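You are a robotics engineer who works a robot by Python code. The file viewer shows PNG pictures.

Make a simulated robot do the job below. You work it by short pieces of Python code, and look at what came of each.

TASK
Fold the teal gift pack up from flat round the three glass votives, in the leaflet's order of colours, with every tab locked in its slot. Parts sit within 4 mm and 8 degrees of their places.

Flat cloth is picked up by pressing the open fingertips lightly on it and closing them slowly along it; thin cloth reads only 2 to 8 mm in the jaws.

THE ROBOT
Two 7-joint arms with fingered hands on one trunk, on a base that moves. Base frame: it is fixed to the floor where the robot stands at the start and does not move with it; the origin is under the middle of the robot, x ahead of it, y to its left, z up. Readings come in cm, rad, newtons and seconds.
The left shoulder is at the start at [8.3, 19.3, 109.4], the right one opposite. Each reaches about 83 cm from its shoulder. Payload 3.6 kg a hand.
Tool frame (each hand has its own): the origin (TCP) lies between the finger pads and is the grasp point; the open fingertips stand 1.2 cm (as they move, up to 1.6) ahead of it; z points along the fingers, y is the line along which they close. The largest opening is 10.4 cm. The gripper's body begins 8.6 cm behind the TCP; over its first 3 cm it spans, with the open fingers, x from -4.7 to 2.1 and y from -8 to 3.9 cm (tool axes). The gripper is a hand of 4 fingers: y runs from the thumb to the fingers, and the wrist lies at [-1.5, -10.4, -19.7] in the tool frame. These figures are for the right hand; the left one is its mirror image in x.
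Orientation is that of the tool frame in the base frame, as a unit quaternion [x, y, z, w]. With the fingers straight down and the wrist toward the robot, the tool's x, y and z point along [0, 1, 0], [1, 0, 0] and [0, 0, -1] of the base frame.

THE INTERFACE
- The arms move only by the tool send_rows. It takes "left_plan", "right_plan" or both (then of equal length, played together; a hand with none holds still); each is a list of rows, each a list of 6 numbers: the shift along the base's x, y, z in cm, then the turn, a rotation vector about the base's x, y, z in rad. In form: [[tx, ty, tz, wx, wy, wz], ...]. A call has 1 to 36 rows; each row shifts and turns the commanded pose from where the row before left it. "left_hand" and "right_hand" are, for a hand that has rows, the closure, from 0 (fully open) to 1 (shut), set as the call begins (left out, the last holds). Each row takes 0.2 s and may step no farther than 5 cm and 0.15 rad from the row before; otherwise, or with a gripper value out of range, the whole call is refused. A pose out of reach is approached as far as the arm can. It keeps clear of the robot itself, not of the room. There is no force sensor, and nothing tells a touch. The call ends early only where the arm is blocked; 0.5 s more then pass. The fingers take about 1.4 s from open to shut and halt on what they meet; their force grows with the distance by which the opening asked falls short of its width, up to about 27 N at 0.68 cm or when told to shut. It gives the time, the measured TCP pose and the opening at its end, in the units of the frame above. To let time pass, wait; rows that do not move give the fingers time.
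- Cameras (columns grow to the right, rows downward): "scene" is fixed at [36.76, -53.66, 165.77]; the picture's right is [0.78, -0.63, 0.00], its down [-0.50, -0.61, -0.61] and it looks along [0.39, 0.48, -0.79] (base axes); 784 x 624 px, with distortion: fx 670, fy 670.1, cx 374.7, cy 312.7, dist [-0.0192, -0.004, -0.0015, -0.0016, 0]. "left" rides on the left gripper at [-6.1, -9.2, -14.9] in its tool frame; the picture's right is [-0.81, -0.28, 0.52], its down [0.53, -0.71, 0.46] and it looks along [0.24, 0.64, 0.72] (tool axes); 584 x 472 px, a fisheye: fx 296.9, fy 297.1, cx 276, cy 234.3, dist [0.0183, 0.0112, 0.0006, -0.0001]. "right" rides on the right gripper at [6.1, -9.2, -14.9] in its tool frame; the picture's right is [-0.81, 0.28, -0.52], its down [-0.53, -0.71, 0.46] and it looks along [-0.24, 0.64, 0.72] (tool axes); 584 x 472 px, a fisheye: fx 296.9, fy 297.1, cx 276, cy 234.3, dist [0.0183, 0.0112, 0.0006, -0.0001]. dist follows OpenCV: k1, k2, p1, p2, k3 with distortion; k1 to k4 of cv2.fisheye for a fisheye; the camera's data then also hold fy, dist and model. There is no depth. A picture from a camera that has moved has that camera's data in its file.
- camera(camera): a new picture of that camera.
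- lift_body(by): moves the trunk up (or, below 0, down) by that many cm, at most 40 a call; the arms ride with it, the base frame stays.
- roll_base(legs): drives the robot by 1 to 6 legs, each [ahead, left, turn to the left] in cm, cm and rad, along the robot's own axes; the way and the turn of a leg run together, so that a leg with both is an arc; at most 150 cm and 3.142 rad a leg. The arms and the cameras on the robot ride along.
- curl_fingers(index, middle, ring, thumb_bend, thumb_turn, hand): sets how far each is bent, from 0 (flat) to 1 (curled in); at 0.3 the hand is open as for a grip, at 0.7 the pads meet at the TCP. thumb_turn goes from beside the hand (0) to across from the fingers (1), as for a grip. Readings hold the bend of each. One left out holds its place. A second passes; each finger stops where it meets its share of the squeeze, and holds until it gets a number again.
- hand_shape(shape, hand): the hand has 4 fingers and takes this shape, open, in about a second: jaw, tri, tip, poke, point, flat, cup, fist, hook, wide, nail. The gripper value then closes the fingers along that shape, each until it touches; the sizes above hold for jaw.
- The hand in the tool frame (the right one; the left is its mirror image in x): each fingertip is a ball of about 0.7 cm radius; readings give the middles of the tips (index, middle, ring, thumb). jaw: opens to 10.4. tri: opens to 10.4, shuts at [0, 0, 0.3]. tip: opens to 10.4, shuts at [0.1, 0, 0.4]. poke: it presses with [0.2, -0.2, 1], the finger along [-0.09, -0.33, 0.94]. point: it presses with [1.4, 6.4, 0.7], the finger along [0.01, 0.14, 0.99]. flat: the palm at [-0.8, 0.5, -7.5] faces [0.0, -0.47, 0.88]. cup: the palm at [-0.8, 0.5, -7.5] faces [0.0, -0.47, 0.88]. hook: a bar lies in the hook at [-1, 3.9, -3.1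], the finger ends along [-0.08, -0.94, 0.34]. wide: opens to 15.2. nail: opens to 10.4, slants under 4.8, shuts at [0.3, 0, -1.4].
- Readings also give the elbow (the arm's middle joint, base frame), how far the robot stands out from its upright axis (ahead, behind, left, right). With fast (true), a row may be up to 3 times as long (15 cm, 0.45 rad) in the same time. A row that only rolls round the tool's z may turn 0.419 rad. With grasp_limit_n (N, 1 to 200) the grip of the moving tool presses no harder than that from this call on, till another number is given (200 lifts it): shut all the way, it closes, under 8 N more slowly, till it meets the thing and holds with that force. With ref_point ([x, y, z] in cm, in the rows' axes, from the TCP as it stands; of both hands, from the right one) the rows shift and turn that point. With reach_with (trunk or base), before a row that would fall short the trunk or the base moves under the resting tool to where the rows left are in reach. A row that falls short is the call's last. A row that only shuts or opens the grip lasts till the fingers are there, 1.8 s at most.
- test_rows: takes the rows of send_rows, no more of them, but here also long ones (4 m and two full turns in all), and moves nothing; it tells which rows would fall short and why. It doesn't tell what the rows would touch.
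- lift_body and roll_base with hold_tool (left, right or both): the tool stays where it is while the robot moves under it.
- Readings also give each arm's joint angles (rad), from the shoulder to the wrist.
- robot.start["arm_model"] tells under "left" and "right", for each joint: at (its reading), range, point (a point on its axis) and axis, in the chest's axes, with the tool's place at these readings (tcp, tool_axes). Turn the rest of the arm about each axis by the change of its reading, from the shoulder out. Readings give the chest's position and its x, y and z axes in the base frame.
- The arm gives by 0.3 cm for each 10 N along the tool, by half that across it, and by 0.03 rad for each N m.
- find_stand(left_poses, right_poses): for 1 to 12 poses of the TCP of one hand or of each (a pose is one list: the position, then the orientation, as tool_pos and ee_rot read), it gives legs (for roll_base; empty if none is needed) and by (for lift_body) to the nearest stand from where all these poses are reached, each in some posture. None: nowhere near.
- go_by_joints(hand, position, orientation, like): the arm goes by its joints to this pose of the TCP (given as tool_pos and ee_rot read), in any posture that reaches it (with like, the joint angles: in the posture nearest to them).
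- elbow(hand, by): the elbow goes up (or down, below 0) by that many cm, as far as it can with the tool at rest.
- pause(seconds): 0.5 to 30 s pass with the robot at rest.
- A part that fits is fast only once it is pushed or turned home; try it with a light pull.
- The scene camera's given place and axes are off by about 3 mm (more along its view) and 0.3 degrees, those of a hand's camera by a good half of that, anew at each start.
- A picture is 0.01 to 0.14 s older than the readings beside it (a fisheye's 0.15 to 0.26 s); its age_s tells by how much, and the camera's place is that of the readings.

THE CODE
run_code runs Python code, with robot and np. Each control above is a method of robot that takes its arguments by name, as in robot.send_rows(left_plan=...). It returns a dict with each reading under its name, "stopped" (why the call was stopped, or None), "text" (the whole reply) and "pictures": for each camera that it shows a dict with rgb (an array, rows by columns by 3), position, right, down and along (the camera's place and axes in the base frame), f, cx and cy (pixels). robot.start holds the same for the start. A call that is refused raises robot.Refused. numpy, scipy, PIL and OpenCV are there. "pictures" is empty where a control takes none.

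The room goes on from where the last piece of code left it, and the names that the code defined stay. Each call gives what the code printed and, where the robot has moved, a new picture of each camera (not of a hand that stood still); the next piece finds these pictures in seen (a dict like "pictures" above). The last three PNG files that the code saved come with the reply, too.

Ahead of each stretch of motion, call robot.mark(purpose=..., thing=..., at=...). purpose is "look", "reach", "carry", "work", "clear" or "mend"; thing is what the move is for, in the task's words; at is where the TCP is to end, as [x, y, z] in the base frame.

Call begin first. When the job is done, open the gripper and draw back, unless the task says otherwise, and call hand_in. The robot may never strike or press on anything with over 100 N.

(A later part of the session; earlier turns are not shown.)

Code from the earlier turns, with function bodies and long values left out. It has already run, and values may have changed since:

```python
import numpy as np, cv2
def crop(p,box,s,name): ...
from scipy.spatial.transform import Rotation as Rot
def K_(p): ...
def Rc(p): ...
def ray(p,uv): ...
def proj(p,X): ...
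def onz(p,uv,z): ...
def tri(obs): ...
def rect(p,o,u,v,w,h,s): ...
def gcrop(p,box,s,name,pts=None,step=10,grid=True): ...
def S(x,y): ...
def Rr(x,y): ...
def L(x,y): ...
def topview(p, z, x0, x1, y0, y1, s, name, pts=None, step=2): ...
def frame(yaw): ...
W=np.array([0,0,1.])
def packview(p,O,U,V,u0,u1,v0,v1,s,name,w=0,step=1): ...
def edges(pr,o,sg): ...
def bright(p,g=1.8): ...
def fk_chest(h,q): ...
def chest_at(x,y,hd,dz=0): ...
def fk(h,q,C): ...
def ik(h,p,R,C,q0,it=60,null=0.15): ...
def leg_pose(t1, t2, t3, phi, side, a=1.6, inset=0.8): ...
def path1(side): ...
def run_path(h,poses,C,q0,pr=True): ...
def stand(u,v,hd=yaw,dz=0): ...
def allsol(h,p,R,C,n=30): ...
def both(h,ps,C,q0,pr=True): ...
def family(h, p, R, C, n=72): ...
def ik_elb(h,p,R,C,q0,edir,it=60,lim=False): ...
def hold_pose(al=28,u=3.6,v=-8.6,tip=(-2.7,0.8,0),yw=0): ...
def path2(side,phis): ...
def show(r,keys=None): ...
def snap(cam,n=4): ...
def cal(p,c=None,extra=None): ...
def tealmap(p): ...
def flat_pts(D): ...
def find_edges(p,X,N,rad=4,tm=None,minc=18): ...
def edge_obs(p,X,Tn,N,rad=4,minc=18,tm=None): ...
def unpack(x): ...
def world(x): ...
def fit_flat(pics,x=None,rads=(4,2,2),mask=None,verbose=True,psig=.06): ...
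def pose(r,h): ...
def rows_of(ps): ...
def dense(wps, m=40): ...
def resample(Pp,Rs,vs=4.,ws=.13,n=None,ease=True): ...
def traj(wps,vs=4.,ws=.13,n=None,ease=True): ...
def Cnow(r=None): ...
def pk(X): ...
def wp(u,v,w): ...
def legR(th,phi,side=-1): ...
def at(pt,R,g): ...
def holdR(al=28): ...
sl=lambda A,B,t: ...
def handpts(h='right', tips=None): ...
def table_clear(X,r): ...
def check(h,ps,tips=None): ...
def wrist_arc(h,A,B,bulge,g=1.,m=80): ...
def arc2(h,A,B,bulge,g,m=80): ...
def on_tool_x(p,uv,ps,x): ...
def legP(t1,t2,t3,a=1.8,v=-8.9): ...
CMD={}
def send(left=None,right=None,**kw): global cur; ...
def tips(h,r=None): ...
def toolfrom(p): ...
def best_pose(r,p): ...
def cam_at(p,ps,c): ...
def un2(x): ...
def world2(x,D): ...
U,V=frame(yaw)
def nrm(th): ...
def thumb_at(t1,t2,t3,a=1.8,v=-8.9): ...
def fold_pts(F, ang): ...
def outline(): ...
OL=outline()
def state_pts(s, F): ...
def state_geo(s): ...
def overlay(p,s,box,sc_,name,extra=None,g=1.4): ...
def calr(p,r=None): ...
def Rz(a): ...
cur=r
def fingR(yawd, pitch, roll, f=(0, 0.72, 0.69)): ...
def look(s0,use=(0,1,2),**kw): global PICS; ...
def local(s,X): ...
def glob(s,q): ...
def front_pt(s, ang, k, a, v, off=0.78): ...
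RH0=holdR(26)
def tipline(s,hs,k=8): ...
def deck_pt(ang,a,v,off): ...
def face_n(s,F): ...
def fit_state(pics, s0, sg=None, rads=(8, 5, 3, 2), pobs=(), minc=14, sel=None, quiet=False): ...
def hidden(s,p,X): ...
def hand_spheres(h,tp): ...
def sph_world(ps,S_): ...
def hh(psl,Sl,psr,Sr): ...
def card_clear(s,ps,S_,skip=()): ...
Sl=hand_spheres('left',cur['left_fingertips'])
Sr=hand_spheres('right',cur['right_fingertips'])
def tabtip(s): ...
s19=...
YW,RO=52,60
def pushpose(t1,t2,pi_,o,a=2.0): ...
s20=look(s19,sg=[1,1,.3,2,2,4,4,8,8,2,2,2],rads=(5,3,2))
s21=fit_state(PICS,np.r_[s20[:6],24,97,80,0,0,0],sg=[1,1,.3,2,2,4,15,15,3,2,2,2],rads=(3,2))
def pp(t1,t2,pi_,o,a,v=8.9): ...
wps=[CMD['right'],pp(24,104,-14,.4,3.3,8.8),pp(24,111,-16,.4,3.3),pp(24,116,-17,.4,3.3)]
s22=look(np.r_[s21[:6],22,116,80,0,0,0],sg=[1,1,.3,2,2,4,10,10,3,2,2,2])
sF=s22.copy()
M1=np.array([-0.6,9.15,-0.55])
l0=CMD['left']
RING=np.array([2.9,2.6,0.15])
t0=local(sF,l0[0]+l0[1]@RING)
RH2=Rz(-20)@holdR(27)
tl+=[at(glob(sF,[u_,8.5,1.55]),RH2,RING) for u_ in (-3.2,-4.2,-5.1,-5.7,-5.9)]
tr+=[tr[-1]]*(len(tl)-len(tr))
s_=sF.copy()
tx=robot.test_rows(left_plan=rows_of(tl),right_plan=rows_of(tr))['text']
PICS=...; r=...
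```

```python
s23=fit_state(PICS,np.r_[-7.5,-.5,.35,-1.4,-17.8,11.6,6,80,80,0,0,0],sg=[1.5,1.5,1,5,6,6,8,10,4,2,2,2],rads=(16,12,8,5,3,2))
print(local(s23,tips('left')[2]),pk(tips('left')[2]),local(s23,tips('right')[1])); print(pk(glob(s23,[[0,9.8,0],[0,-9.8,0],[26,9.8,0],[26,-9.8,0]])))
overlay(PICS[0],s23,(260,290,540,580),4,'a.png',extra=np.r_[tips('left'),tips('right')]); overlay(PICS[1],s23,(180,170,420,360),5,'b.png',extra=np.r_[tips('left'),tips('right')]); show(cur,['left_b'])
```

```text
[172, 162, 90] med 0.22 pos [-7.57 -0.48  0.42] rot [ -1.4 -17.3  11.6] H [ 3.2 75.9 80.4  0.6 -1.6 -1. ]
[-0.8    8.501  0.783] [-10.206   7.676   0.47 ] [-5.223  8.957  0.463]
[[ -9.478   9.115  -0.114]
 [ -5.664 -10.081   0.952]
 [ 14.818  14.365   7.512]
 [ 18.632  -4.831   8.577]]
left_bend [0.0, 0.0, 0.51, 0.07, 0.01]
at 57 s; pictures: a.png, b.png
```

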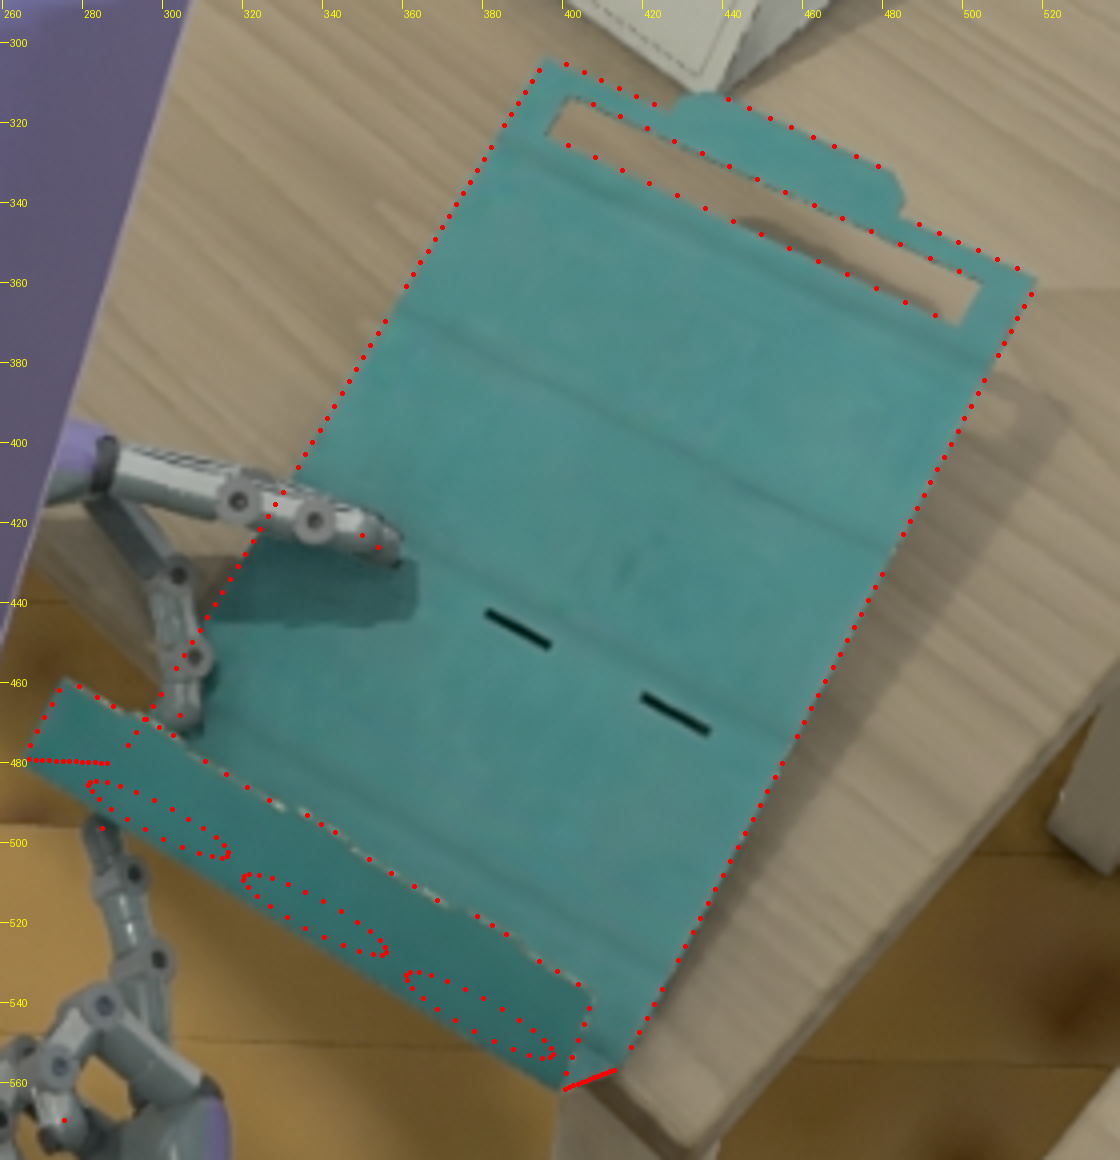

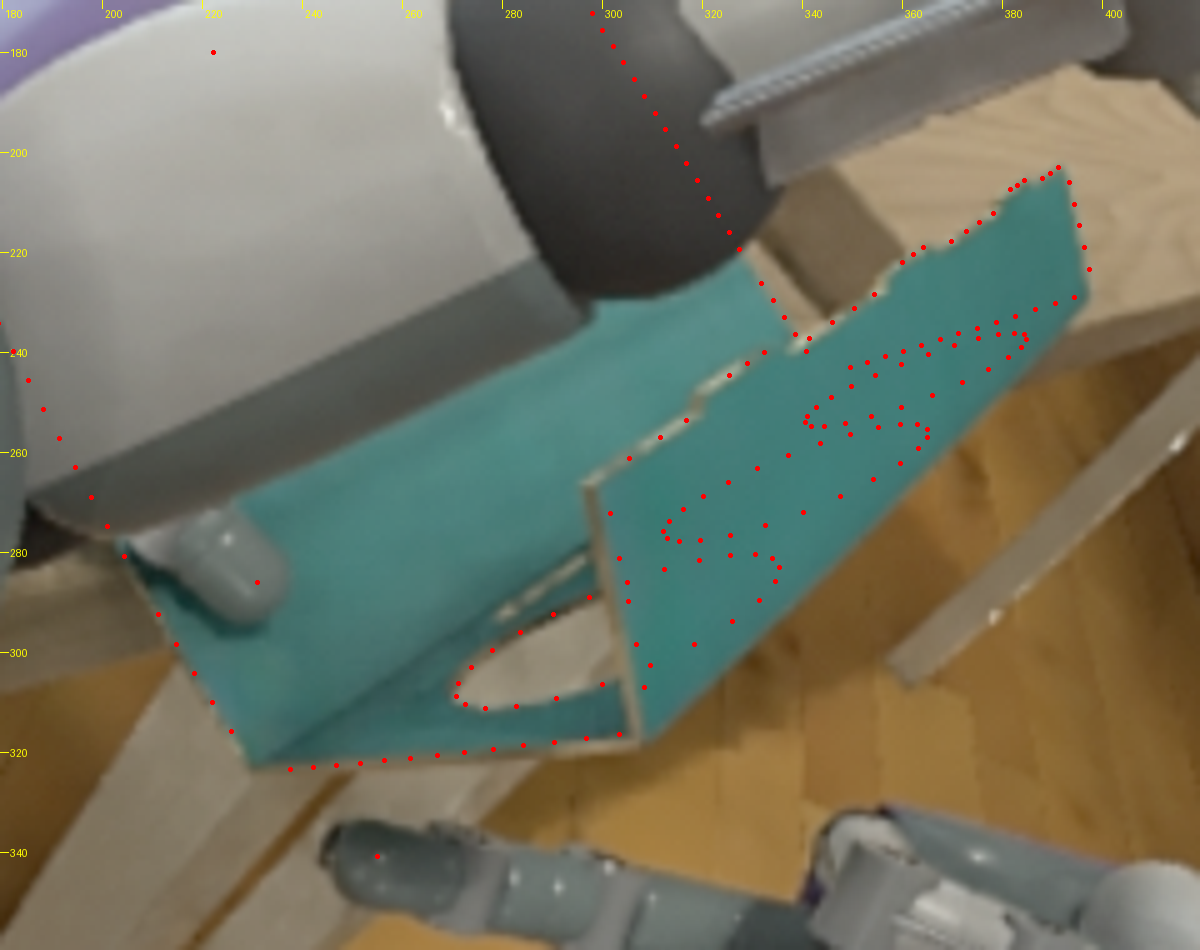

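```python
l0=CMD['left']; RA=np.array([4.0,2.66,0.55]); t0=pk(l0[0]+l0[1]@RA); print(t0)
tl=[l0]+[at(wp(t0[0]+du,t0[1]+dv,w_),Rz(y_)@holdR(27),RA) for du,dv,w_,y_ in ((.05,0,.7,-20),(.1,0,.95,-20),(.2,0,1.3,-20),(.6,.1,1.8,-19),(1.8,.4,2.1,-15),(3.2,.7,2.0,-10),(4.2,1,1.8,-6),(4.5,1.1,1.7,-4))]
robot.mark(purpose='mend',thing='teal gift pack: let it lie flat again',at=list(tl[-1][0]))
r=send(tl,None); show(r,['left_f'])
s24=look(np.r_[-7.5,-.5,0,0,0,11.6,3,76,80,0,0,0],sg=[1.5,1.5,.3,2,2,6,8,10,4,2,2,2],rads=(12,8,5,3,2))
print(local(s24,tips('left')[2]),pk(tips('left')[2]),local(s24,tips('right')[1])); print(pk(glob(s24,[[0,8.3,0],[0,-9.8,0],[26,9.8,0],[26,-9.8,0]])))
```

```text
[-10.137   7.887   0.388]
left pk [-8.44  7.84  5.44] err [-0.05 -0.01 -0.07] [-0.001  0.003  0.003] q [ 0.12  0.81  0.19  2.44  1.43 -0.77  0.67] w 16.65
right pk [-21.51   4.61   3.96] err [ 0.2  -0.15  0.08] [-0.004 -0.002 -0.002] q [ 0.41  0.75 -1.15  2.26 -2.28 -0.24 -1.53] w 5.65
stopped None t 59.6
left_fingertips [[-1.17, 9.78, -2.53], [1.12, 10.56, -1.94], [4.2, 2.73, 0.62], [-10.79, -4.31, -8.76]]
[188, 111, 104] med 0.21 pos [-7.64 -0.49  0.03] rot [-0.1 -0.1 10.9] H [ 3.9 76.6 81.6  0.2 -0.4  1. ]
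[3.765 8.946 1.387] [-5.636  9.005  1.408] [-5.094  8.845 -1.177]
[[ -9.209   7.658   0.016]
 [ -5.791 -10.116   0.044]
 [ 16.04   14.042   0.049]
 [ 19.741  -5.206   0.078]]
at 60 s; pictures: scene, left
```

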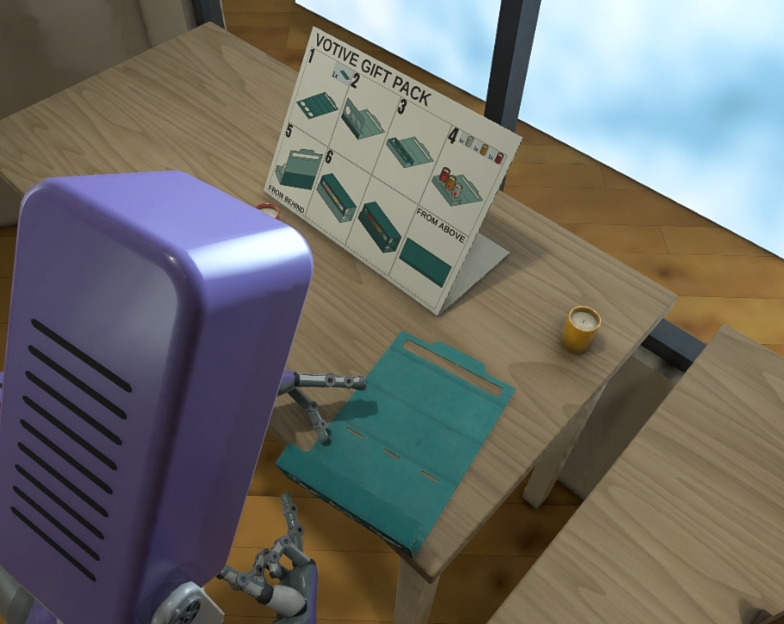

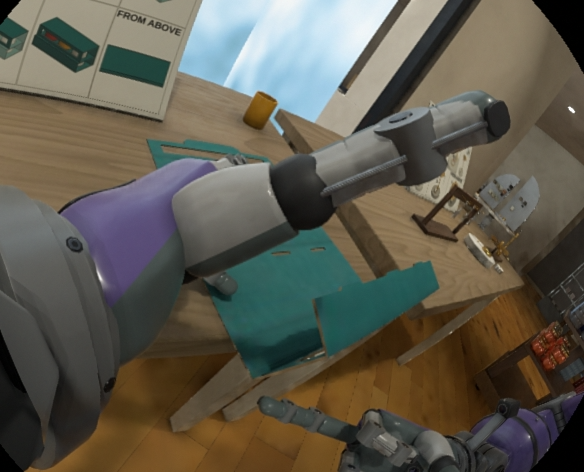

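```python
sF=s24.copy(); sF[2:5]=0; RING=np.array([3.1,2.6,0.25]); tpl=np.array(cur['left_fingertips']); tpl[2]=RING; Sl=hand_spheres('left',tpl)
foldS=[(0,77),(30,77),(50,77),(65,77),(80,77),(92,77),(103,77),(112,68),(122,58)]
def st_(t1,t2,t3=80):
    s_=sF.copy(); s_[6:9]=t1,t2,t3; return s_
for yw,al,uh in [(-4,27,3.8),(2,27,3.8),(5,27,3.8),(2,32,3.8),(2,22,3.8),(2,27,4.5),(7,22,4.2),(10,22,4.5)]:
    hp=at(glob(sF,[uh,9.0,.7]),Rz(yw)@holdR(al),RING)
    print(yw,al,uh,min(card_clear(st_(*a),hp,Sl,skip=range(39,42)) for a in foldS),check('left',[hp]),robot.test_rows(left_plan=rows_of([CMD['left'],hp]))['text'][:70].replace('\n',' '),round(ik('left',*hp,Cnow(),cur['left_joint angles'],it=15,null=0)[0][3],2))
```

```text
-4 27 3.8 (0.3, 38) [(2.2, 6)] every row is in reach left fingertips at the last pose, as now bent (b 2.4
2 27 3.8 (0.3, 38) [(2.2, 6)] every row is in reach left fingertips at the last pose, as now bent (b 2.46
5 27 3.8 (0.4, 38) [(2.2, 6)] every row is in reach left fingertips at the last pose, as now bent (b 2.5
2 32 3.8 (0.2, 38) [(2.6, 6)] every row is in reach left fingertips at the last pose, as now bent (b 2.51
2 22 3.8 (0.5, 38) [(1.7, 6)] every row is in reach left fingertips at the last pose, as now bent (b 2.42
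2 27 4.5 (0.3, 38) [(2.2, 6)] every row is in reach left fingertips at the last pose, as now bent (b 2.45
7 22 4.2 (0.6, 38) [(1.7, 6)] every row is in reach left fingertips at the last pose, as now bent (b 2.46
10 22 4.5 (0.6, 38) [(1.7, 6)] every row is in reach left fingertips at the last pose, as now bent (b 2.48
at 60 s; pictures: scene
```

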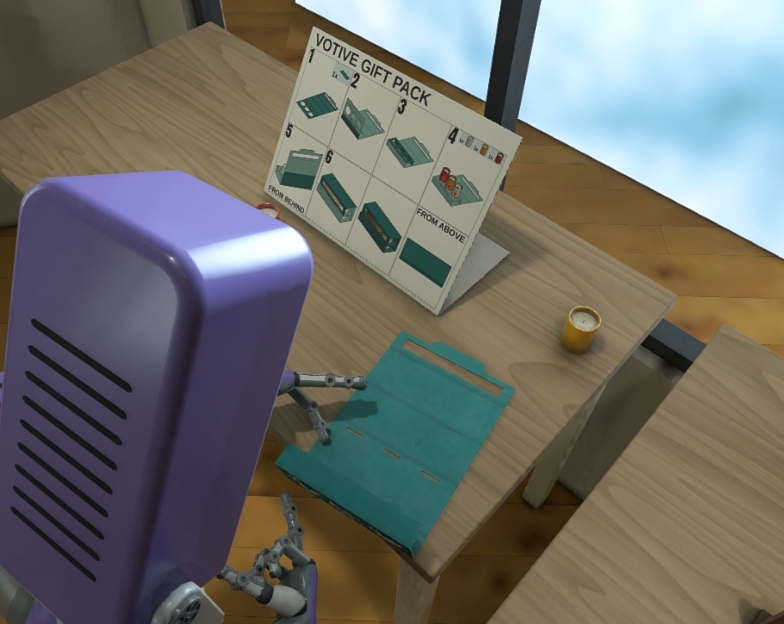

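```python
RH3=Rz(2)@holdR(25); hp=at(glob(sF,[3.8,9.0,.68]),RH3,RING)
tl=traj([CMD['left'],hp],n=4)
M1=np.array([-0.55,9.2,-0.58]); ML=np.array([-0.8,8.7,-0.2]); RP=fingR(58,0,45)
def wall_pt(t,a,off,v=8.5): return front_pt(sF,[t],1,a,v,off)
tr=traj([CMD['right'],at(glob(sF,[-2.5,8.5,-1.3]),RP,M1)],n=4)
robot.mark(purpose='reach',thing='teal gift pack: front wall',at=list(tr[-1][0]))
r=send(tl,tr); show(r,['tips']); print(local(sF,tips('left')[2]),local(sF,tips('right')[1]))
s25=look(s24,sg=[1.5,1.5,.3,2,2,6,8,10,4,2,2,2],rads=(5,3,2)); sF=s25.copy(); sF[2:5]=0
wps=[CMD['right'],at(wall_pt(5,2.4,.75),RP,M1),at(wall_pt(20,2.4,.5),RP,M1),at(wall_pt(36,2.35,.4),RP,M1),at(wall_pt(52,2.3,.4),RP,(M1+ML)/2),at(wall_pt(68,2.3,.45),RP,ML),at(wall_pt(80,2.3,.45),RP,ML),at(wall_pt(86,2.3,.45),RP,ML)]
print(local(sF,[p+R@M1 for p,R in wps]).round(1)); print(check('right',wps,np.array([[-2.8,2.9,-2.6],[-1.1,3.3,-7.3]])))
robot.mark(purpose='work',thing='teal gift pack: fold the front wall up',at=list(wps[-1][0]))
r=send(None,wps); show(r,['tips'])
PICS=[calr(snap(c_,3)) for c_ in('scene','left','right')]
for t1 in (55,70,85): s26=fit_state(PICS,np.r_[s25[:6],t1,77,80,0,0,0],sg=[1,1,.3,2,2,4,15,6,3,2,2,2])
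print(local(s26,tips('left')[2]),local(s26,tips('right')[1]))
```

```text
left pk [-7.91  8.05  4.43] err [0.26 0.16 0.84] [ 0.004 -0.029  0.007] q [ 0.04  0.72  0.18  2.45  1.32 -0.69  0.67] w 16.65
right pk [-18.59   4.34   3.84] err [ 0.15 -0.09 -0.05] [-0.002 -0.004 -0.005] q [ 0.56  0.77 -1.18  2.22 -2.26 -0.24 -1.43] w 5.65
stopped None t 60.8
left_fingertips [[-1.17, 9.78, -2.53], [1.12, 10.56, -1.94], [3.6, 2.37, 0.63], [-10.79, -4.31, -8.76]]
right_fingertips [[0.61, -1.21, -4.87], [-0.46, 9.19, -0.6], [-2.48, -1.55, -5.45], [0.07, -6.36, 0.0]]
[3.939 9.015 0.972] [-2.307  8.263 -1.271]
[191, 89, 79] med 0.21 pos [-7.63 -0.52 -0.01] rot [-0.1 -0.4 11. ] H [ 4.3 76.8 82.2 -0.5  0.1  1.8]
[[-2.5  8.5 -1.3]
 [-2.5  8.5 -0.6]
 [-2.4  8.5  0.3]
 [-2.1  8.5  1. ]
 [-1.5  8.3  1.4]
 [-0.8  8.2  1.6]
 [-0.3  8.2  1.9]
 [-0.1  8.2  1.9]]
[(5.6, 7), (5.7, 7), (5.8, 7), (5.7, 7), (5.3, 7), (4.7, 7), (4.5, 9), (4.3, 9)]
left pk [-7.86  8.01  4.48] err [0.31 0.12 0.89] [ 0.007 -0.037  0.007] q [ 0.04  0.71  0.18  2.45  1.32 -0.68  0.66] w 16.65
right pk [-16.26   4.31   6.7 ] err [ 0.05 -0.2  -0.42] [-0.018  0.028  0.005] q [ 0.5   0.74 -1.    2.31 -2.16 -0.04 -1.45] w 5.65
stopped None t 62.5
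left_fingertips [[-1.17, 9.78, -2.53], [1.12, 10.56, -1.94], [3.68, 2.91, 0.67], [-10.79, -4.31, -8.76]]
right_fingertips [[0.61, -1.21, -4.87], [-1.64, 9.22, -0.63], [-2.48, -1.55, -5.45], [0.07, -6.36, 0.0]]
[192, 123, 99] med 0.26 pos [-7.28 -0.36 -0.09] rot [ 0.1 -0.8  8.4] H [39.2 72.8 47.9 -0.8 -0.1  2.1]
[129, 51, 13] med 0.17 pos [-7.31 -0.33 -0.08] rot [0.2 0.4 8.4] H [ 72.9  71.7 122.5   0.4   0.5   1.9]
[133, 47, 8] med 0.14 pos [-7.35 -0.35 -0.11] rot [ 0.1 -0.3  8.3] H [77.8 87.5 81.2  0.7 -0.9  1.5]
[3.834 8.981 1.05 ] [-1.52   8.247  0.578]
at 63 s; pictures: scene, right, left
```

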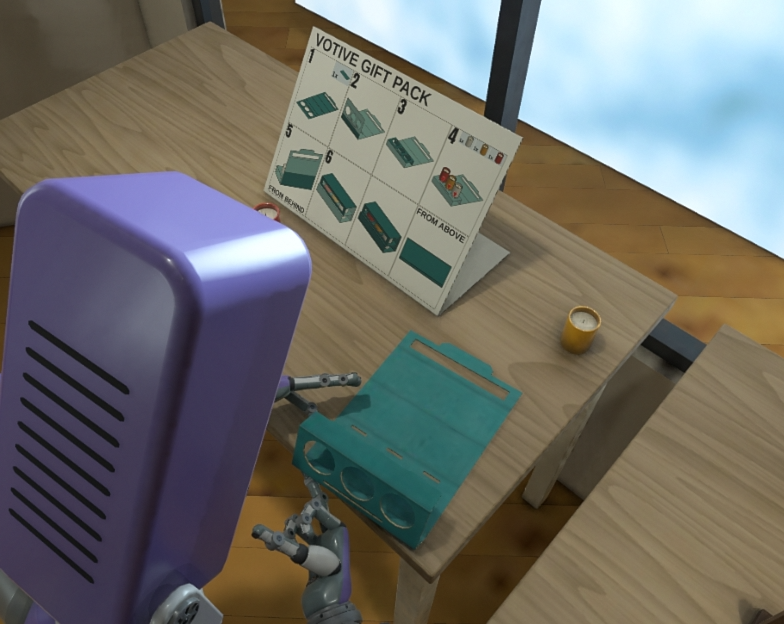

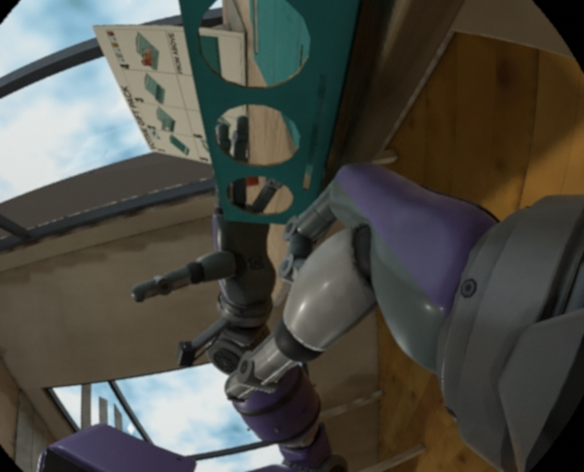

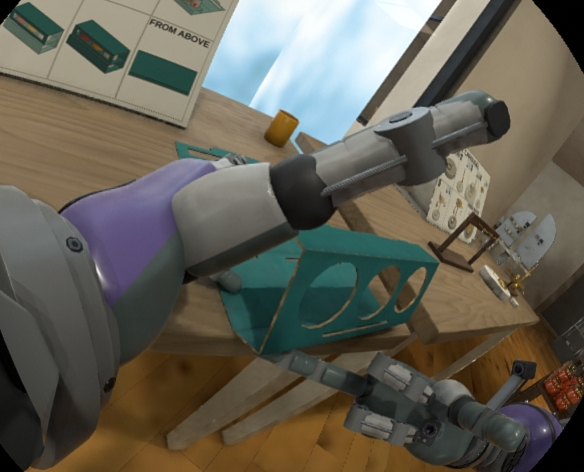

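```python
s26=fit_state(PICS,np.r_[-7.28,-.36,-.05,0,0,8.4,39,75,80,0,0,0],sg=[1,1,.3,2,2,4,15,6,3,2,2,2],rads=(5,3,2))
sF=s26.copy(); sF[2:5]=0
c0=local(sF,CMD['right'][0]+CMD['right'][1]@M1); print('cmd',c0,'act',local(sF,tips('right')[1]))
wps=[CMD['right']]+[at(glob(sF,q),RP,M1) for q in ([c0[0]-.5,8.4,2.05],[-1.55,8.45,2.35],[-1.55,8.5,2.7])]
r=send(None,wps); show(r,['right_fingert'])
def look2(s0,cands,sg=[1,1,.3,2,2,4,15,6,3,2,2,2]):
    global PICS
    PICS=[calr(snap(c_,3)) for c_ in('scene','left','right')]; best=None
    for cd in cands:
        s_=np.array(s0,float)
        for k,v in cd.items(): s_[k]=v
        s_=fit_state(PICS,s_,sg=sg,quiet=True); sc_=score(s_)
        if best is None or sc_>best[0]: best=(sc_,s_)
    s_=best[1]; print('score',best[0],'pos',s_[:3].round(2),'rot',s_[3:6].round(1),'H',s_[6:].round(1)); return s_
def score(s):
    X,Tn,N=state_geo(s); n=face_n(s,OL[:,:2]); t=0
    for p in PICS:
        Xo=X+0.1*n*np.sign(np.sum(n*(p['position']-X),1))[:,None]-0.1*W
        ok,o,nn=edge_obs(p,Xo,Tn,N,2,14); ok&=~hidden(s,p,X); t+=int(np.sum(np.abs(np.sum((proj(p,Xo)-o)*nn,1))[ok]<.9))
    return t
s27=look2(s26,[{6:a} for a in (42,52,62,72)]); print(local(s27,tips('left')[2]),local(s27,tips('right')[1]))
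```

```text
[191, 146, 98] med 0.24 pos [-7.28 -0.36 -0.11] rot [ 0.2 -0.8  8.4] H [39.3 72.5 80.8 -0.6 -0.5  2.2]
cmd [-0.821  8.03   1.931] act [-1.578  8.263  0.471]
left pk [-7.94  7.94  4.33] err [0.23 0.05 0.74] [ 0.007 -0.037  0.007] q [ 0.04  0.71  0.18  2.45  1.32 -0.68  0.66] w 16.65
right pk [-17.11   4.63   7.37] err [-0.01 -0.24 -0.52] [-0.019  0.026  0.001] q [ 0.44  0.7  -0.95  2.34 -2.17  0.01 -1.48] w 5.65
stopped None t 63.5
right_fingertips [[0.61, -1.21, -4.87], [-1.42, 9.79, -1.13], [-2.48, -1.55, -5.45], [0.07, -6.36, 0.0]]
score 388 pos [-7.3  -0.31 -0.08] rot [ 0.2 -0.7  8.2] H [41.1 74.1 81.1 -0.4 -0.7  1.4]
[3.685 8.889 0.839] [-1.795  8.202  0.837]
at 64 s; pictures: scene, right
```

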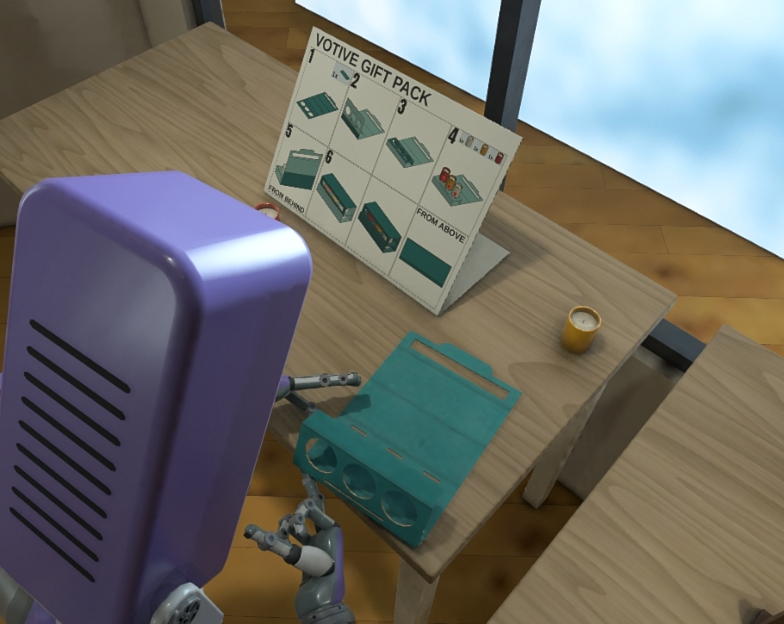

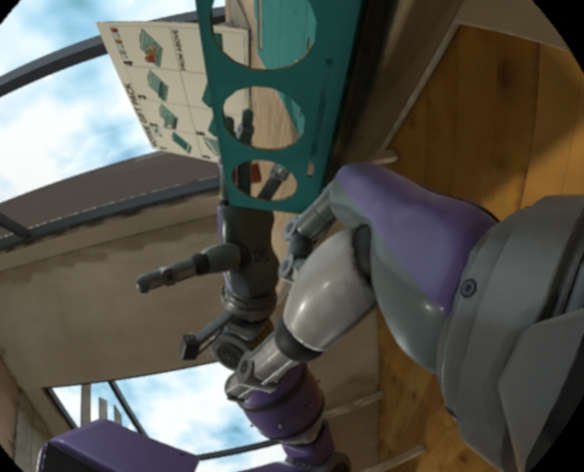

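```python
sF=s27.copy(); sF[2:5]=0
wps=[CMD['right']]+[at(glob(sF,q),RP,M1) for q in ([-1.35,8.45,3.1],[-0.9,8.35,3.35],[-0.35,8.2,3.4],[0.15,8.1,3.25])]
r=send(None,wps); show(r,['right_fingert'])
s28=look2(s27,[{6:a} for a in (50,60,70,80)]); print(local(s28,tips('left')[2]),local(s28,tips('right')[1]),'cmd',local(s28,CMD['right'][0]+CMD['right'][1]@M1))
```

```text
left pk [-7.94  7.95  4.33] err [0.23 0.06 0.74] [ 0.007 -0.04   0.009] q [ 0.04  0.71  0.18  2.45  1.32 -0.68  0.66] w 16.65
right pk [-15.24   4.64   8.41] err [ 0.12 -0.14 -0.03] [-0.007  0.018  0.005] q [ 0.5   0.69 -0.94  2.33 -2.14  0.03 -1.45] w 5.65
stopped None t 64.8
right_fingertips [[0.61, -1.21, -4.87], [-0.94, 9.02, -0.35], [-2.48, -1.55, -5.45], [0.07, -6.36, 0.0]]
score 382 pos [-7.29 -0.26  0.07] rot [0.  3.2 7.7] H [98.6 72.7 27.8  5.6 -0.3 -1.9]
[3.564 8.906 0.951] [-0.472  8.273  2.898] cmd [-0.121  8.072  3.152]
at 65 s; pictures: scene, right
```

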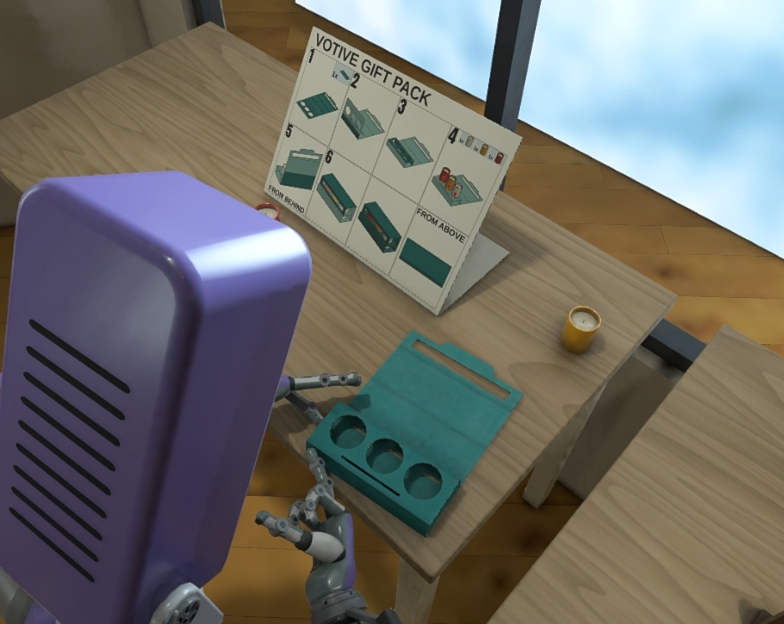

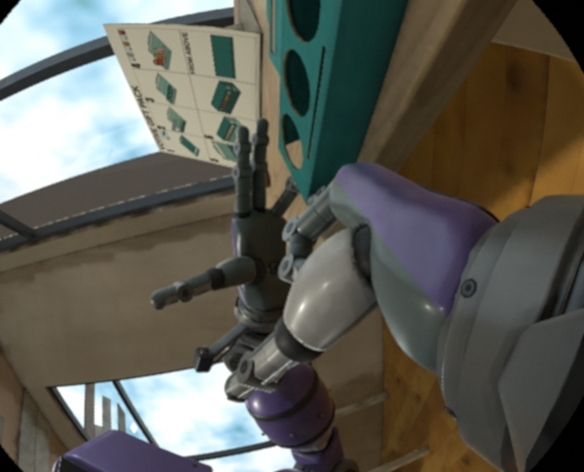

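```python
s28=fit_state(PICS,np.r_[-7.29,-.26,-.05,0,0,7.7,101,73,80,0,0,0],sg=[1,1,.2,1,1,4,10,6,1,1,2,2],rads=(4,3,2)); print(tabtip(s28),local(s28,tips('right')[1]))
overlay(PICS[0],s28,(290,370,480,550),6,'a.png',extra=np.r_[tips('left'),tips('right')]); overlay(PICS[1],s28,(180,190,440,380),5,'b.png',extra=np.r_[tips('left'),tips('right')])
```

```text
[225, 125, 86] med 0.25 pos [-7.3  -0.26  0.03] rot [0.1 2.1 7.7] H [100.1  71.9  80.1   4.3  -0.8  -1.3]
[8.725 0.    1.184] [-0.408  8.268  2.946]
at 65 s; pictures: a.png, b.png
```

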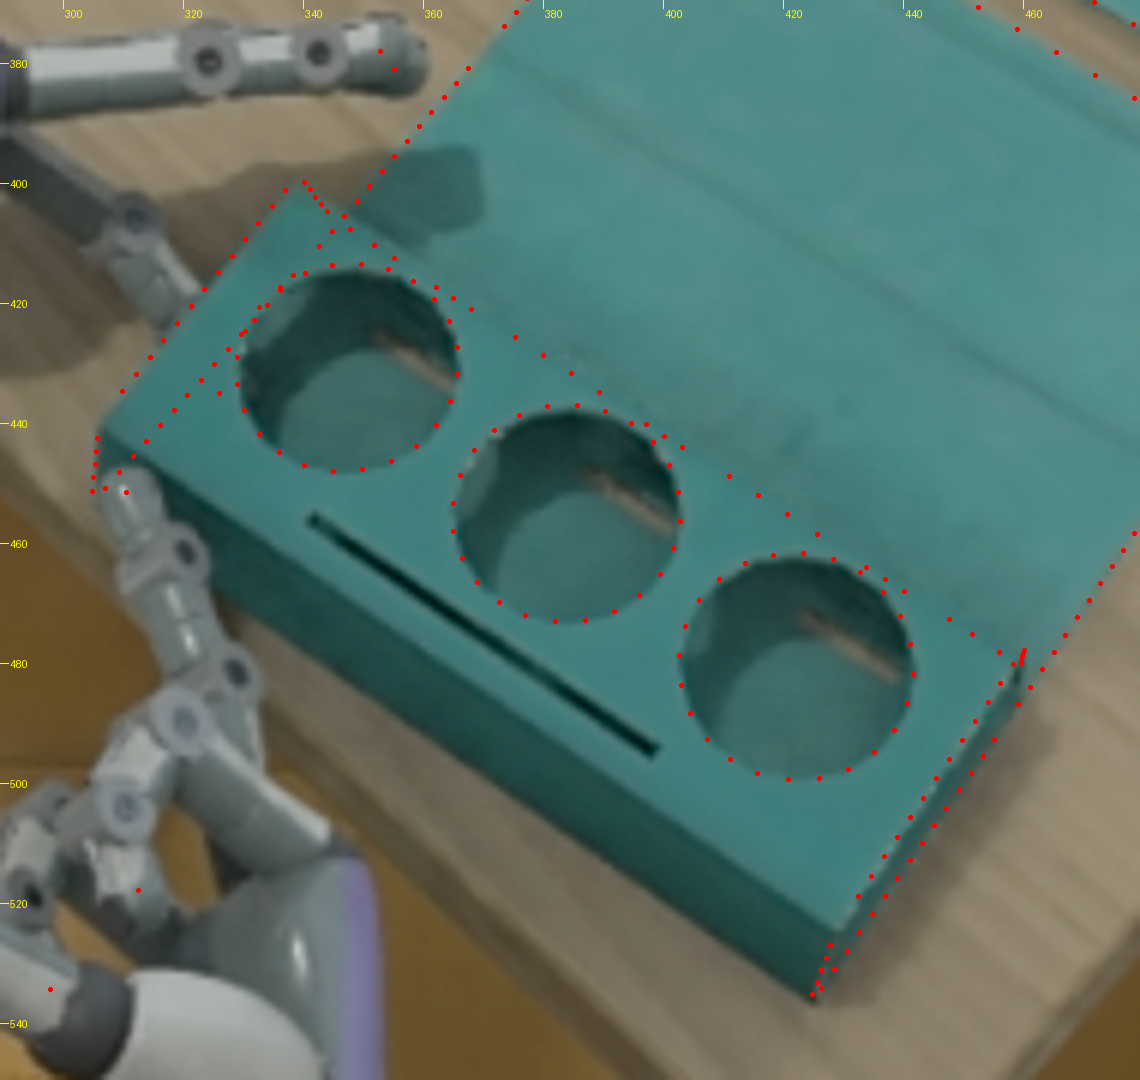

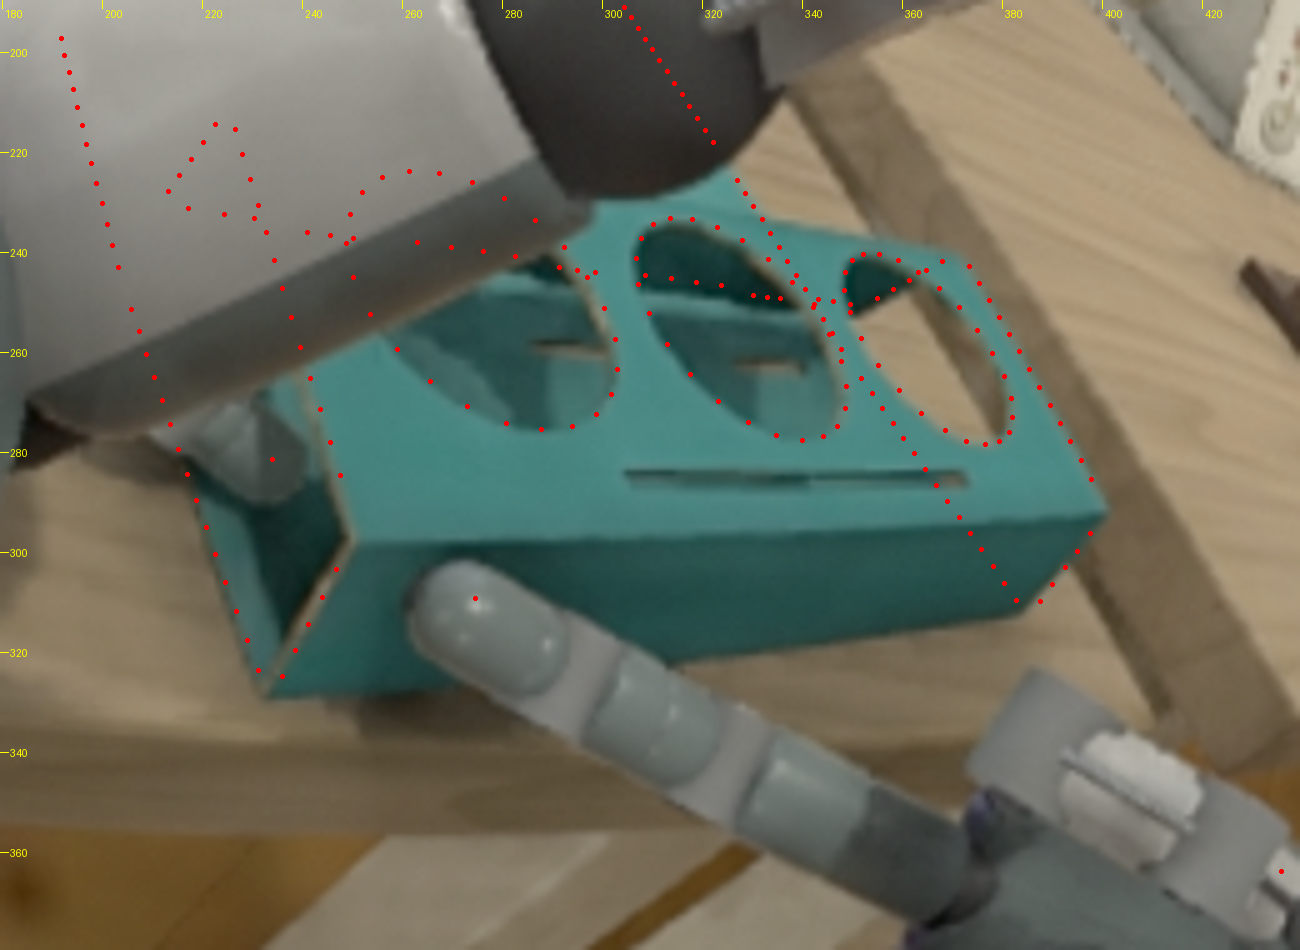

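```python
sF=s28.copy(); sF[2:5]=0; c0=local(sF,CMD['right'][0]+CMD['right'][1]@M1); print(c0)
wps=[CMD['right']]+[at(glob(sF,c0+q),RP,M1) for q in ([.25,0,-.4],[.6,-.05,-.75],[.95,-.1,-1.0],[1.2,-.1,-1.15])]
r=send(None,wps); show(r,['right_fingert'])
s29=look2(np.r_[s28[:4],0,s28[5:9],0,0,0],[{6:a,7:180-a} for a in (108,114,120)],sg=[1,1,.2,1,2,4,10,6,1,2,2,2]); print(tabtip(s29),local(s29,tips('left')[2]),local(s29,tips('right')[1]))
```

```text
[0.062 8.056 3.25 ]
left pk [-7.97  7.92  4.33] err [0.2  0.03 0.74] [ 0.007 -0.04   0.009] q [ 0.04  0.71  0.18  2.45  1.32 -0.68  0.66] w 16.65
right pk [-14.04   4.73   7.53] err [ 0.12 -0.1   0.24] [ 0.004 -0.001  0.001] q [ 0.61  0.72 -1.03  2.26 -2.13 -0.07 -1.43] w 5.65
stopped None t 66.1
right_fingertips [[0.61, -1.21, -4.87], [-0.52, 8.47, -0.12], [-2.48, -1.55, -5.45], [0.07, -6.36, 0.0]]
score 419 pos [-7.18 -0.29  0.08] rot [-0.1  1.5  7.9] H [119.1  55.9  80.5   1.8  -0.4   1.1]
[ 9.589 -0.     0.396] [3.479 8.911 0.866] [0.639 8.104 2.922]
at 66 s; pictures: scene, right
```

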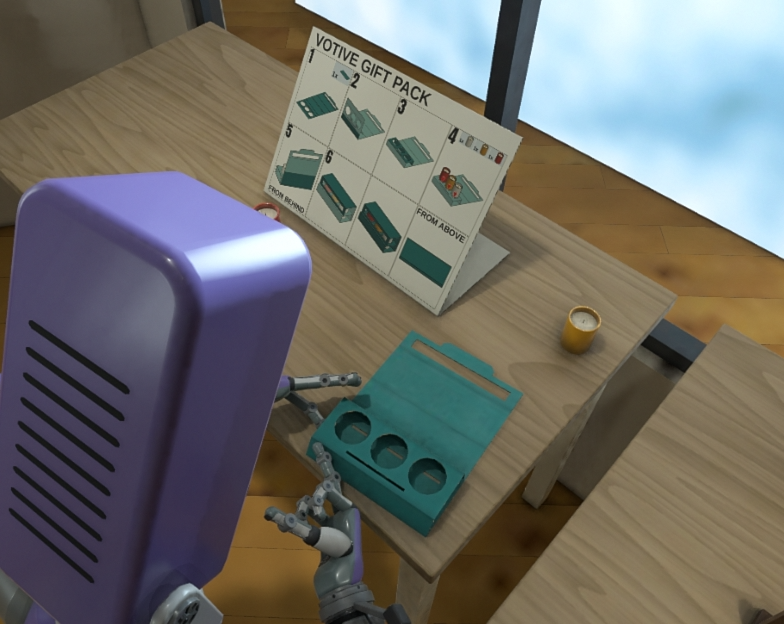

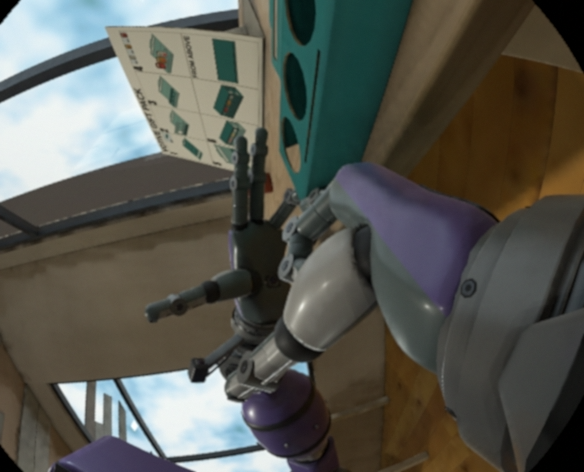

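```python
sF=s29.copy(); sF[2:5]=0; c0=local(sF,CMD['right'][0]+CMD['right'][1]@M1); print(c0)
wps=[CMD['right']]+[at(glob(sF,q),RP,M1) for q in ([0.6,8.0,2.3],[-0.4,8.1,2.5],[-1.4,8.2,2.6],[-2.3,8.2,2.9],[-2.6,8.2,3.2])]
robot.mark(purpose='clear',thing='teal gift pack: front wall',at=list(wps[-1][0]))
r=send(None,wps); show(r,['right_fingert'])
s30=look2(np.r_[s29[:4],0,s29[5:9],0,0,0],[{6:a,7:70} for a in (65,75,85)],sg=[1,1,.2,1,1,4,10,10,3,2,2,2]); print(tabtip(s30),local(s30,tips('left')[2]),local(s30,tips('right')[1]))
overlay(PICS[1],s30,(180,190,440,380),5,'b.png',extra=np.r_[tips('left'),tips('right')])
```

```text
[1.177 7.996 2.1  ]
left pk [-7.94  7.93  4.33] err [0.23 0.04 0.74] [ 0.005 -0.039  0.007] q [ 0.04  0.71  0.18  2.45  1.32 -0.68  0.66] w 16.65
right pk [-18.     4.63   8.48] err [-0.08  0.11  0.09] [ 0.001 -0.001 -0.003] q [ 0.42  0.71 -0.96  2.37 -2.18 -0.01 -1.51] w 5.65
stopped None t 67.5
right_fingertips [[0.61, -1.21, -4.87], [-0.45, 9.23, -0.6], [-2.48, -1.55, -5.45], [0.07, -6.36, 0.0]]
score 335 pos [-7.28 -0.32 -0.09] rot [ 0.1 -0.1  7.9] H [82.  63.6 78.7  1.9 -2.5 -0.1]
[7.801 0.    5.089] [3.585 8.877 0.817] [-2.462  8.268  3.422]
at 68 s; pictures: scene, right, b.png
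```

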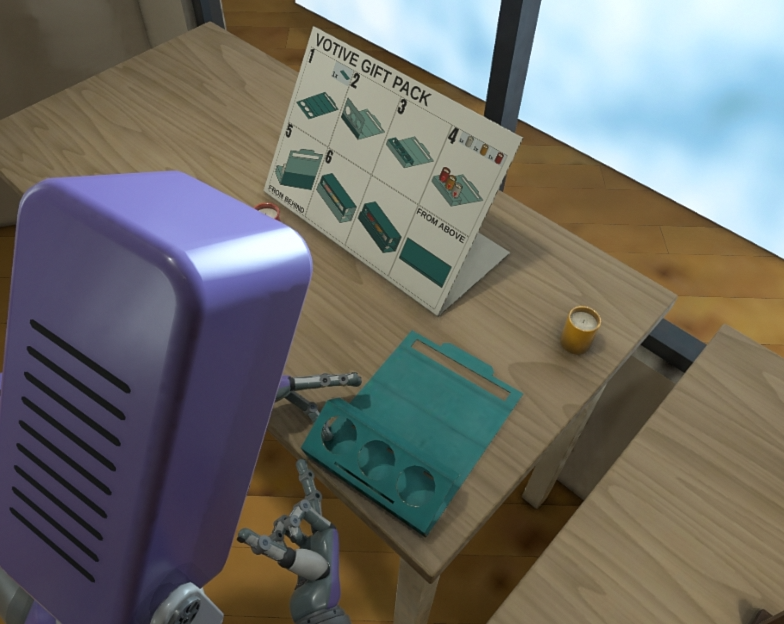

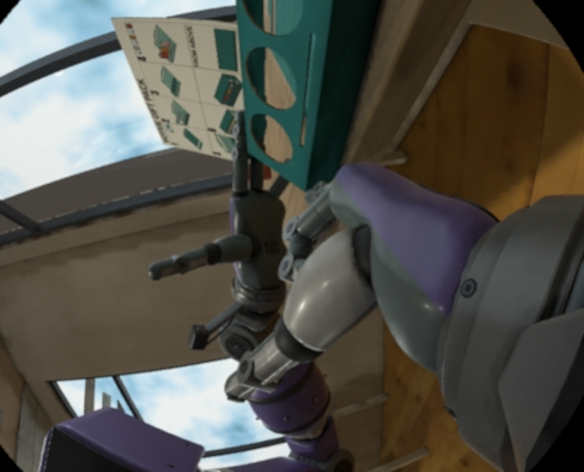

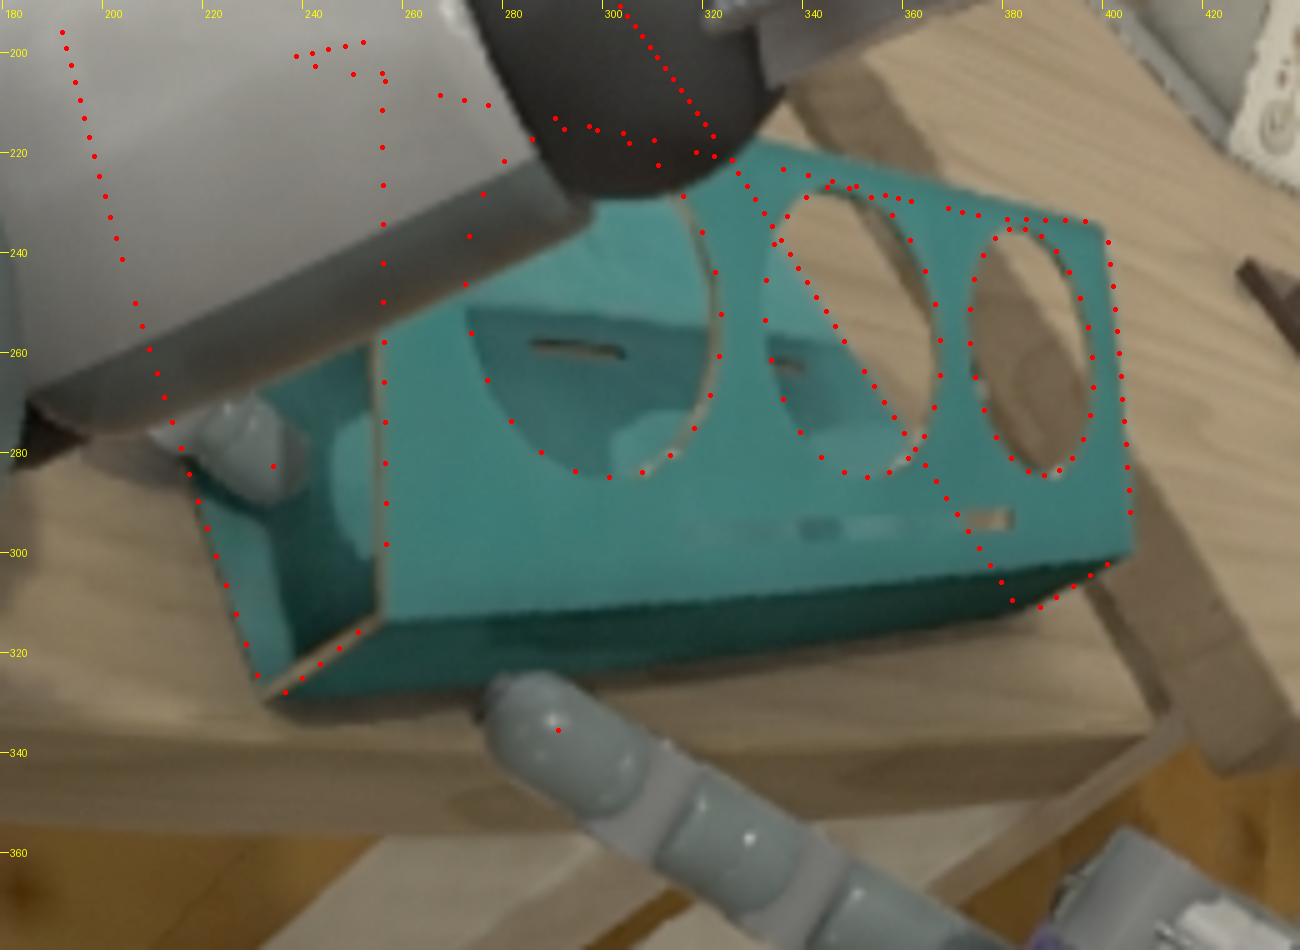

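```python
robot.mark(purpose='reach',thing='teal gift pack: inner wall tabs',at=list(glob(s30,[7,3,8])))
r=robot.hand_shape(shape='tri',hand='right'); cur=r; show(r,['right_f','right_b','right_g'])
sF=s30.copy(); sF[2:5]=0
def Rloc(s): return np.array([U,V,W]).T@Rot.from_rotvec(np.radians(s[3:6])).as_matrix()
def topR(s,beta,yw=0):
    # fingers down, leaning back toward the robot by beta
    b=np.radians(beta); z=np.array([-np.sin(b),0,-np.cos(b)]); y=np.array([np.cos(b),0,-np.sin(b)]); return Rloc(s)@Rz(yw)@np.array([np.cross(y,z),y,z]).T
def Vpose(s,t1,t2,back=0,du=0,dw=0,v=3.0,beta=48):
    # middle between thumb and finger tips, fixed to the deck's rear corner
    a=np.radians(t1);b=np.radians(t1+t2); e=np.array([-np.cos(b),0,np.sin(b)]); n=np.array([-np.sin(b),0,-np.cos(b)])
    c_=np.array([-3.21*np.cos(a),v,3.21*np.sin(a)-.1])+7.27*e
    q=c_+(-0.27+.7*back)*e+(-0.39+.7*back)*n+np.array([du,0,dw])
    return at(glob(s,q),topR(s,beta-(180-t1-t2)),[0,0,.35])
tpr=np.array([[.85,1.6,.4],[-.85,1.6,.4],[-2.5,-1.3,-5.3],[0,-1.6,.3]]); Sr=hand_spheres('right',tpr)
for t1,t2,bk in [(82,64,2),(82,64,0),(86,77,0),(90,90,0)]:
    ps_=Vpose(sF,t1,t2,bk); print(local(sF,ps_[0]+tpr[[0,3]]@ps_[1].T).round(2).tolist(),hh(CMD['left'],Sl,ps_,Sr),card_clear(st_(t1,t2,88),ps_,Sr,skip=[18,19,29,30,52,53]))
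r0=CMD['right']; pre=Vpose(sF,82,64,2.0)
for bu in (2,5,8):
    Pp,Rs=wrist_arc('right',r0,pre,bu*U+0*V,1.0); tr=resample(Pp,Rs)
    print(bu,len(tr),[card_clear(s30,a,Sr)[0] for a in tr],min(hh(CMD['left'],Sl,a,Sr) for a in tr)); print(robot.test_rows(right_plan=rows_of(tr+[Vpose(sF,90,90)]))['text'][:130])
print(local(sF,[p for p,R in tr]).round(1))
```

```text
right_gripper_width 9.65
right_bend [0.31, 0.3, 0.95, 0.34, 0.97]
right_fingertips [[0.81, 5.82, 0.28], [-0.78, 5.85, 0.46], [-2.52, -0.84, -5.51], [0.15, -6.01, 0.08]]
[[7.49, 3.85, 8.18], [4.41, 3.0, 9.05]] (4.8, 19, 19) (2.7, 51)
[[7.11, 3.85, 6.23], [4.03, 3.0, 7.11]] (4.3, 19, 17) (1.1, 51)
[[7.93, 3.85, 3.91], [5.24, 3.0, 5.64]] (3.8, 19, 16) (1.1, 51)
[[8.03, 3.85, 1.5], [5.97, 3.0, 3.94]] (3.8, 19, 7) (0.5, 25)
2 19 [5.6, 5.0, 4.0, 3.0, 2.0, 1.1, 0.2, -0.8, -0.9, -1.2, -1.3, -1.3, -1.2, -0.9, -0.8, -0.8, -0.8, 0.5, 1.3] (0.7, 40, 25)
every row is in reach
right fingertips at the last pose, as now bent (base frame): [[67.6, -19.6, 80.4], [68.0, -21.2, 80.4], [68.
5 19 [5.6, 4.6, 3.0, 1.5, 0.1, -0.9, -1.2, -1.4, -1.1, -1.3, -1.5, -1.3, -1.4, -0.8, -0.8, -0.7, -0.4, 0.7, 1.3] (0.0, 6, 19)
every row is in reach
right fingertips at the last pose, as now bent (base frame): [[67.6, -19.6, 80.4], [68.0, -21.2, 80.4], [68.
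8 19 [5.6, 4.2, 2.0, 0.1, -0.9, -1.4, -1.8, -1.8, -1.5, -1.3, -1.5, -1.7, -1.1, -0.9, -1.0, -0.9, 0.0, 0.9, 1.3] (-0.6, 7, 19)
every row is in reach
right fingertips at the last pose, as now bent (base frame): [[67.6, -19.6, 80.4], [67.9, -21.2, 80.4], [68.
[[-9.9  6.3  8.4]
 [-8.5  7.2  8.2]
 [-6.5  8.7  7.8]
 [-4.6  9.8  7.3]
 [-2.9 10.7  6.7]
 [-1.4 11.4  6.2]
 [-0.1 11.8  5.6]
 [ 1.1 11.9  5. ]
 [ 2.2 11.7  4.6]
 [ 3.1 11.4  4.2]
 [ 3.9 10.8  4. ]
 [ 4.6 10.   4. ]
 [ 5.1  9.1  4.2]
 [ 5.5  8.   4.6]
 [ 5.9  6.8  5.2]
 [ 6.   5.6  6.2]
 [ 6.1  4.3  7.4]
 [ 6.1  3.4  8.4]
 [ 6.   3.   9. ]]
at 69 s; pictures: scene, right
```

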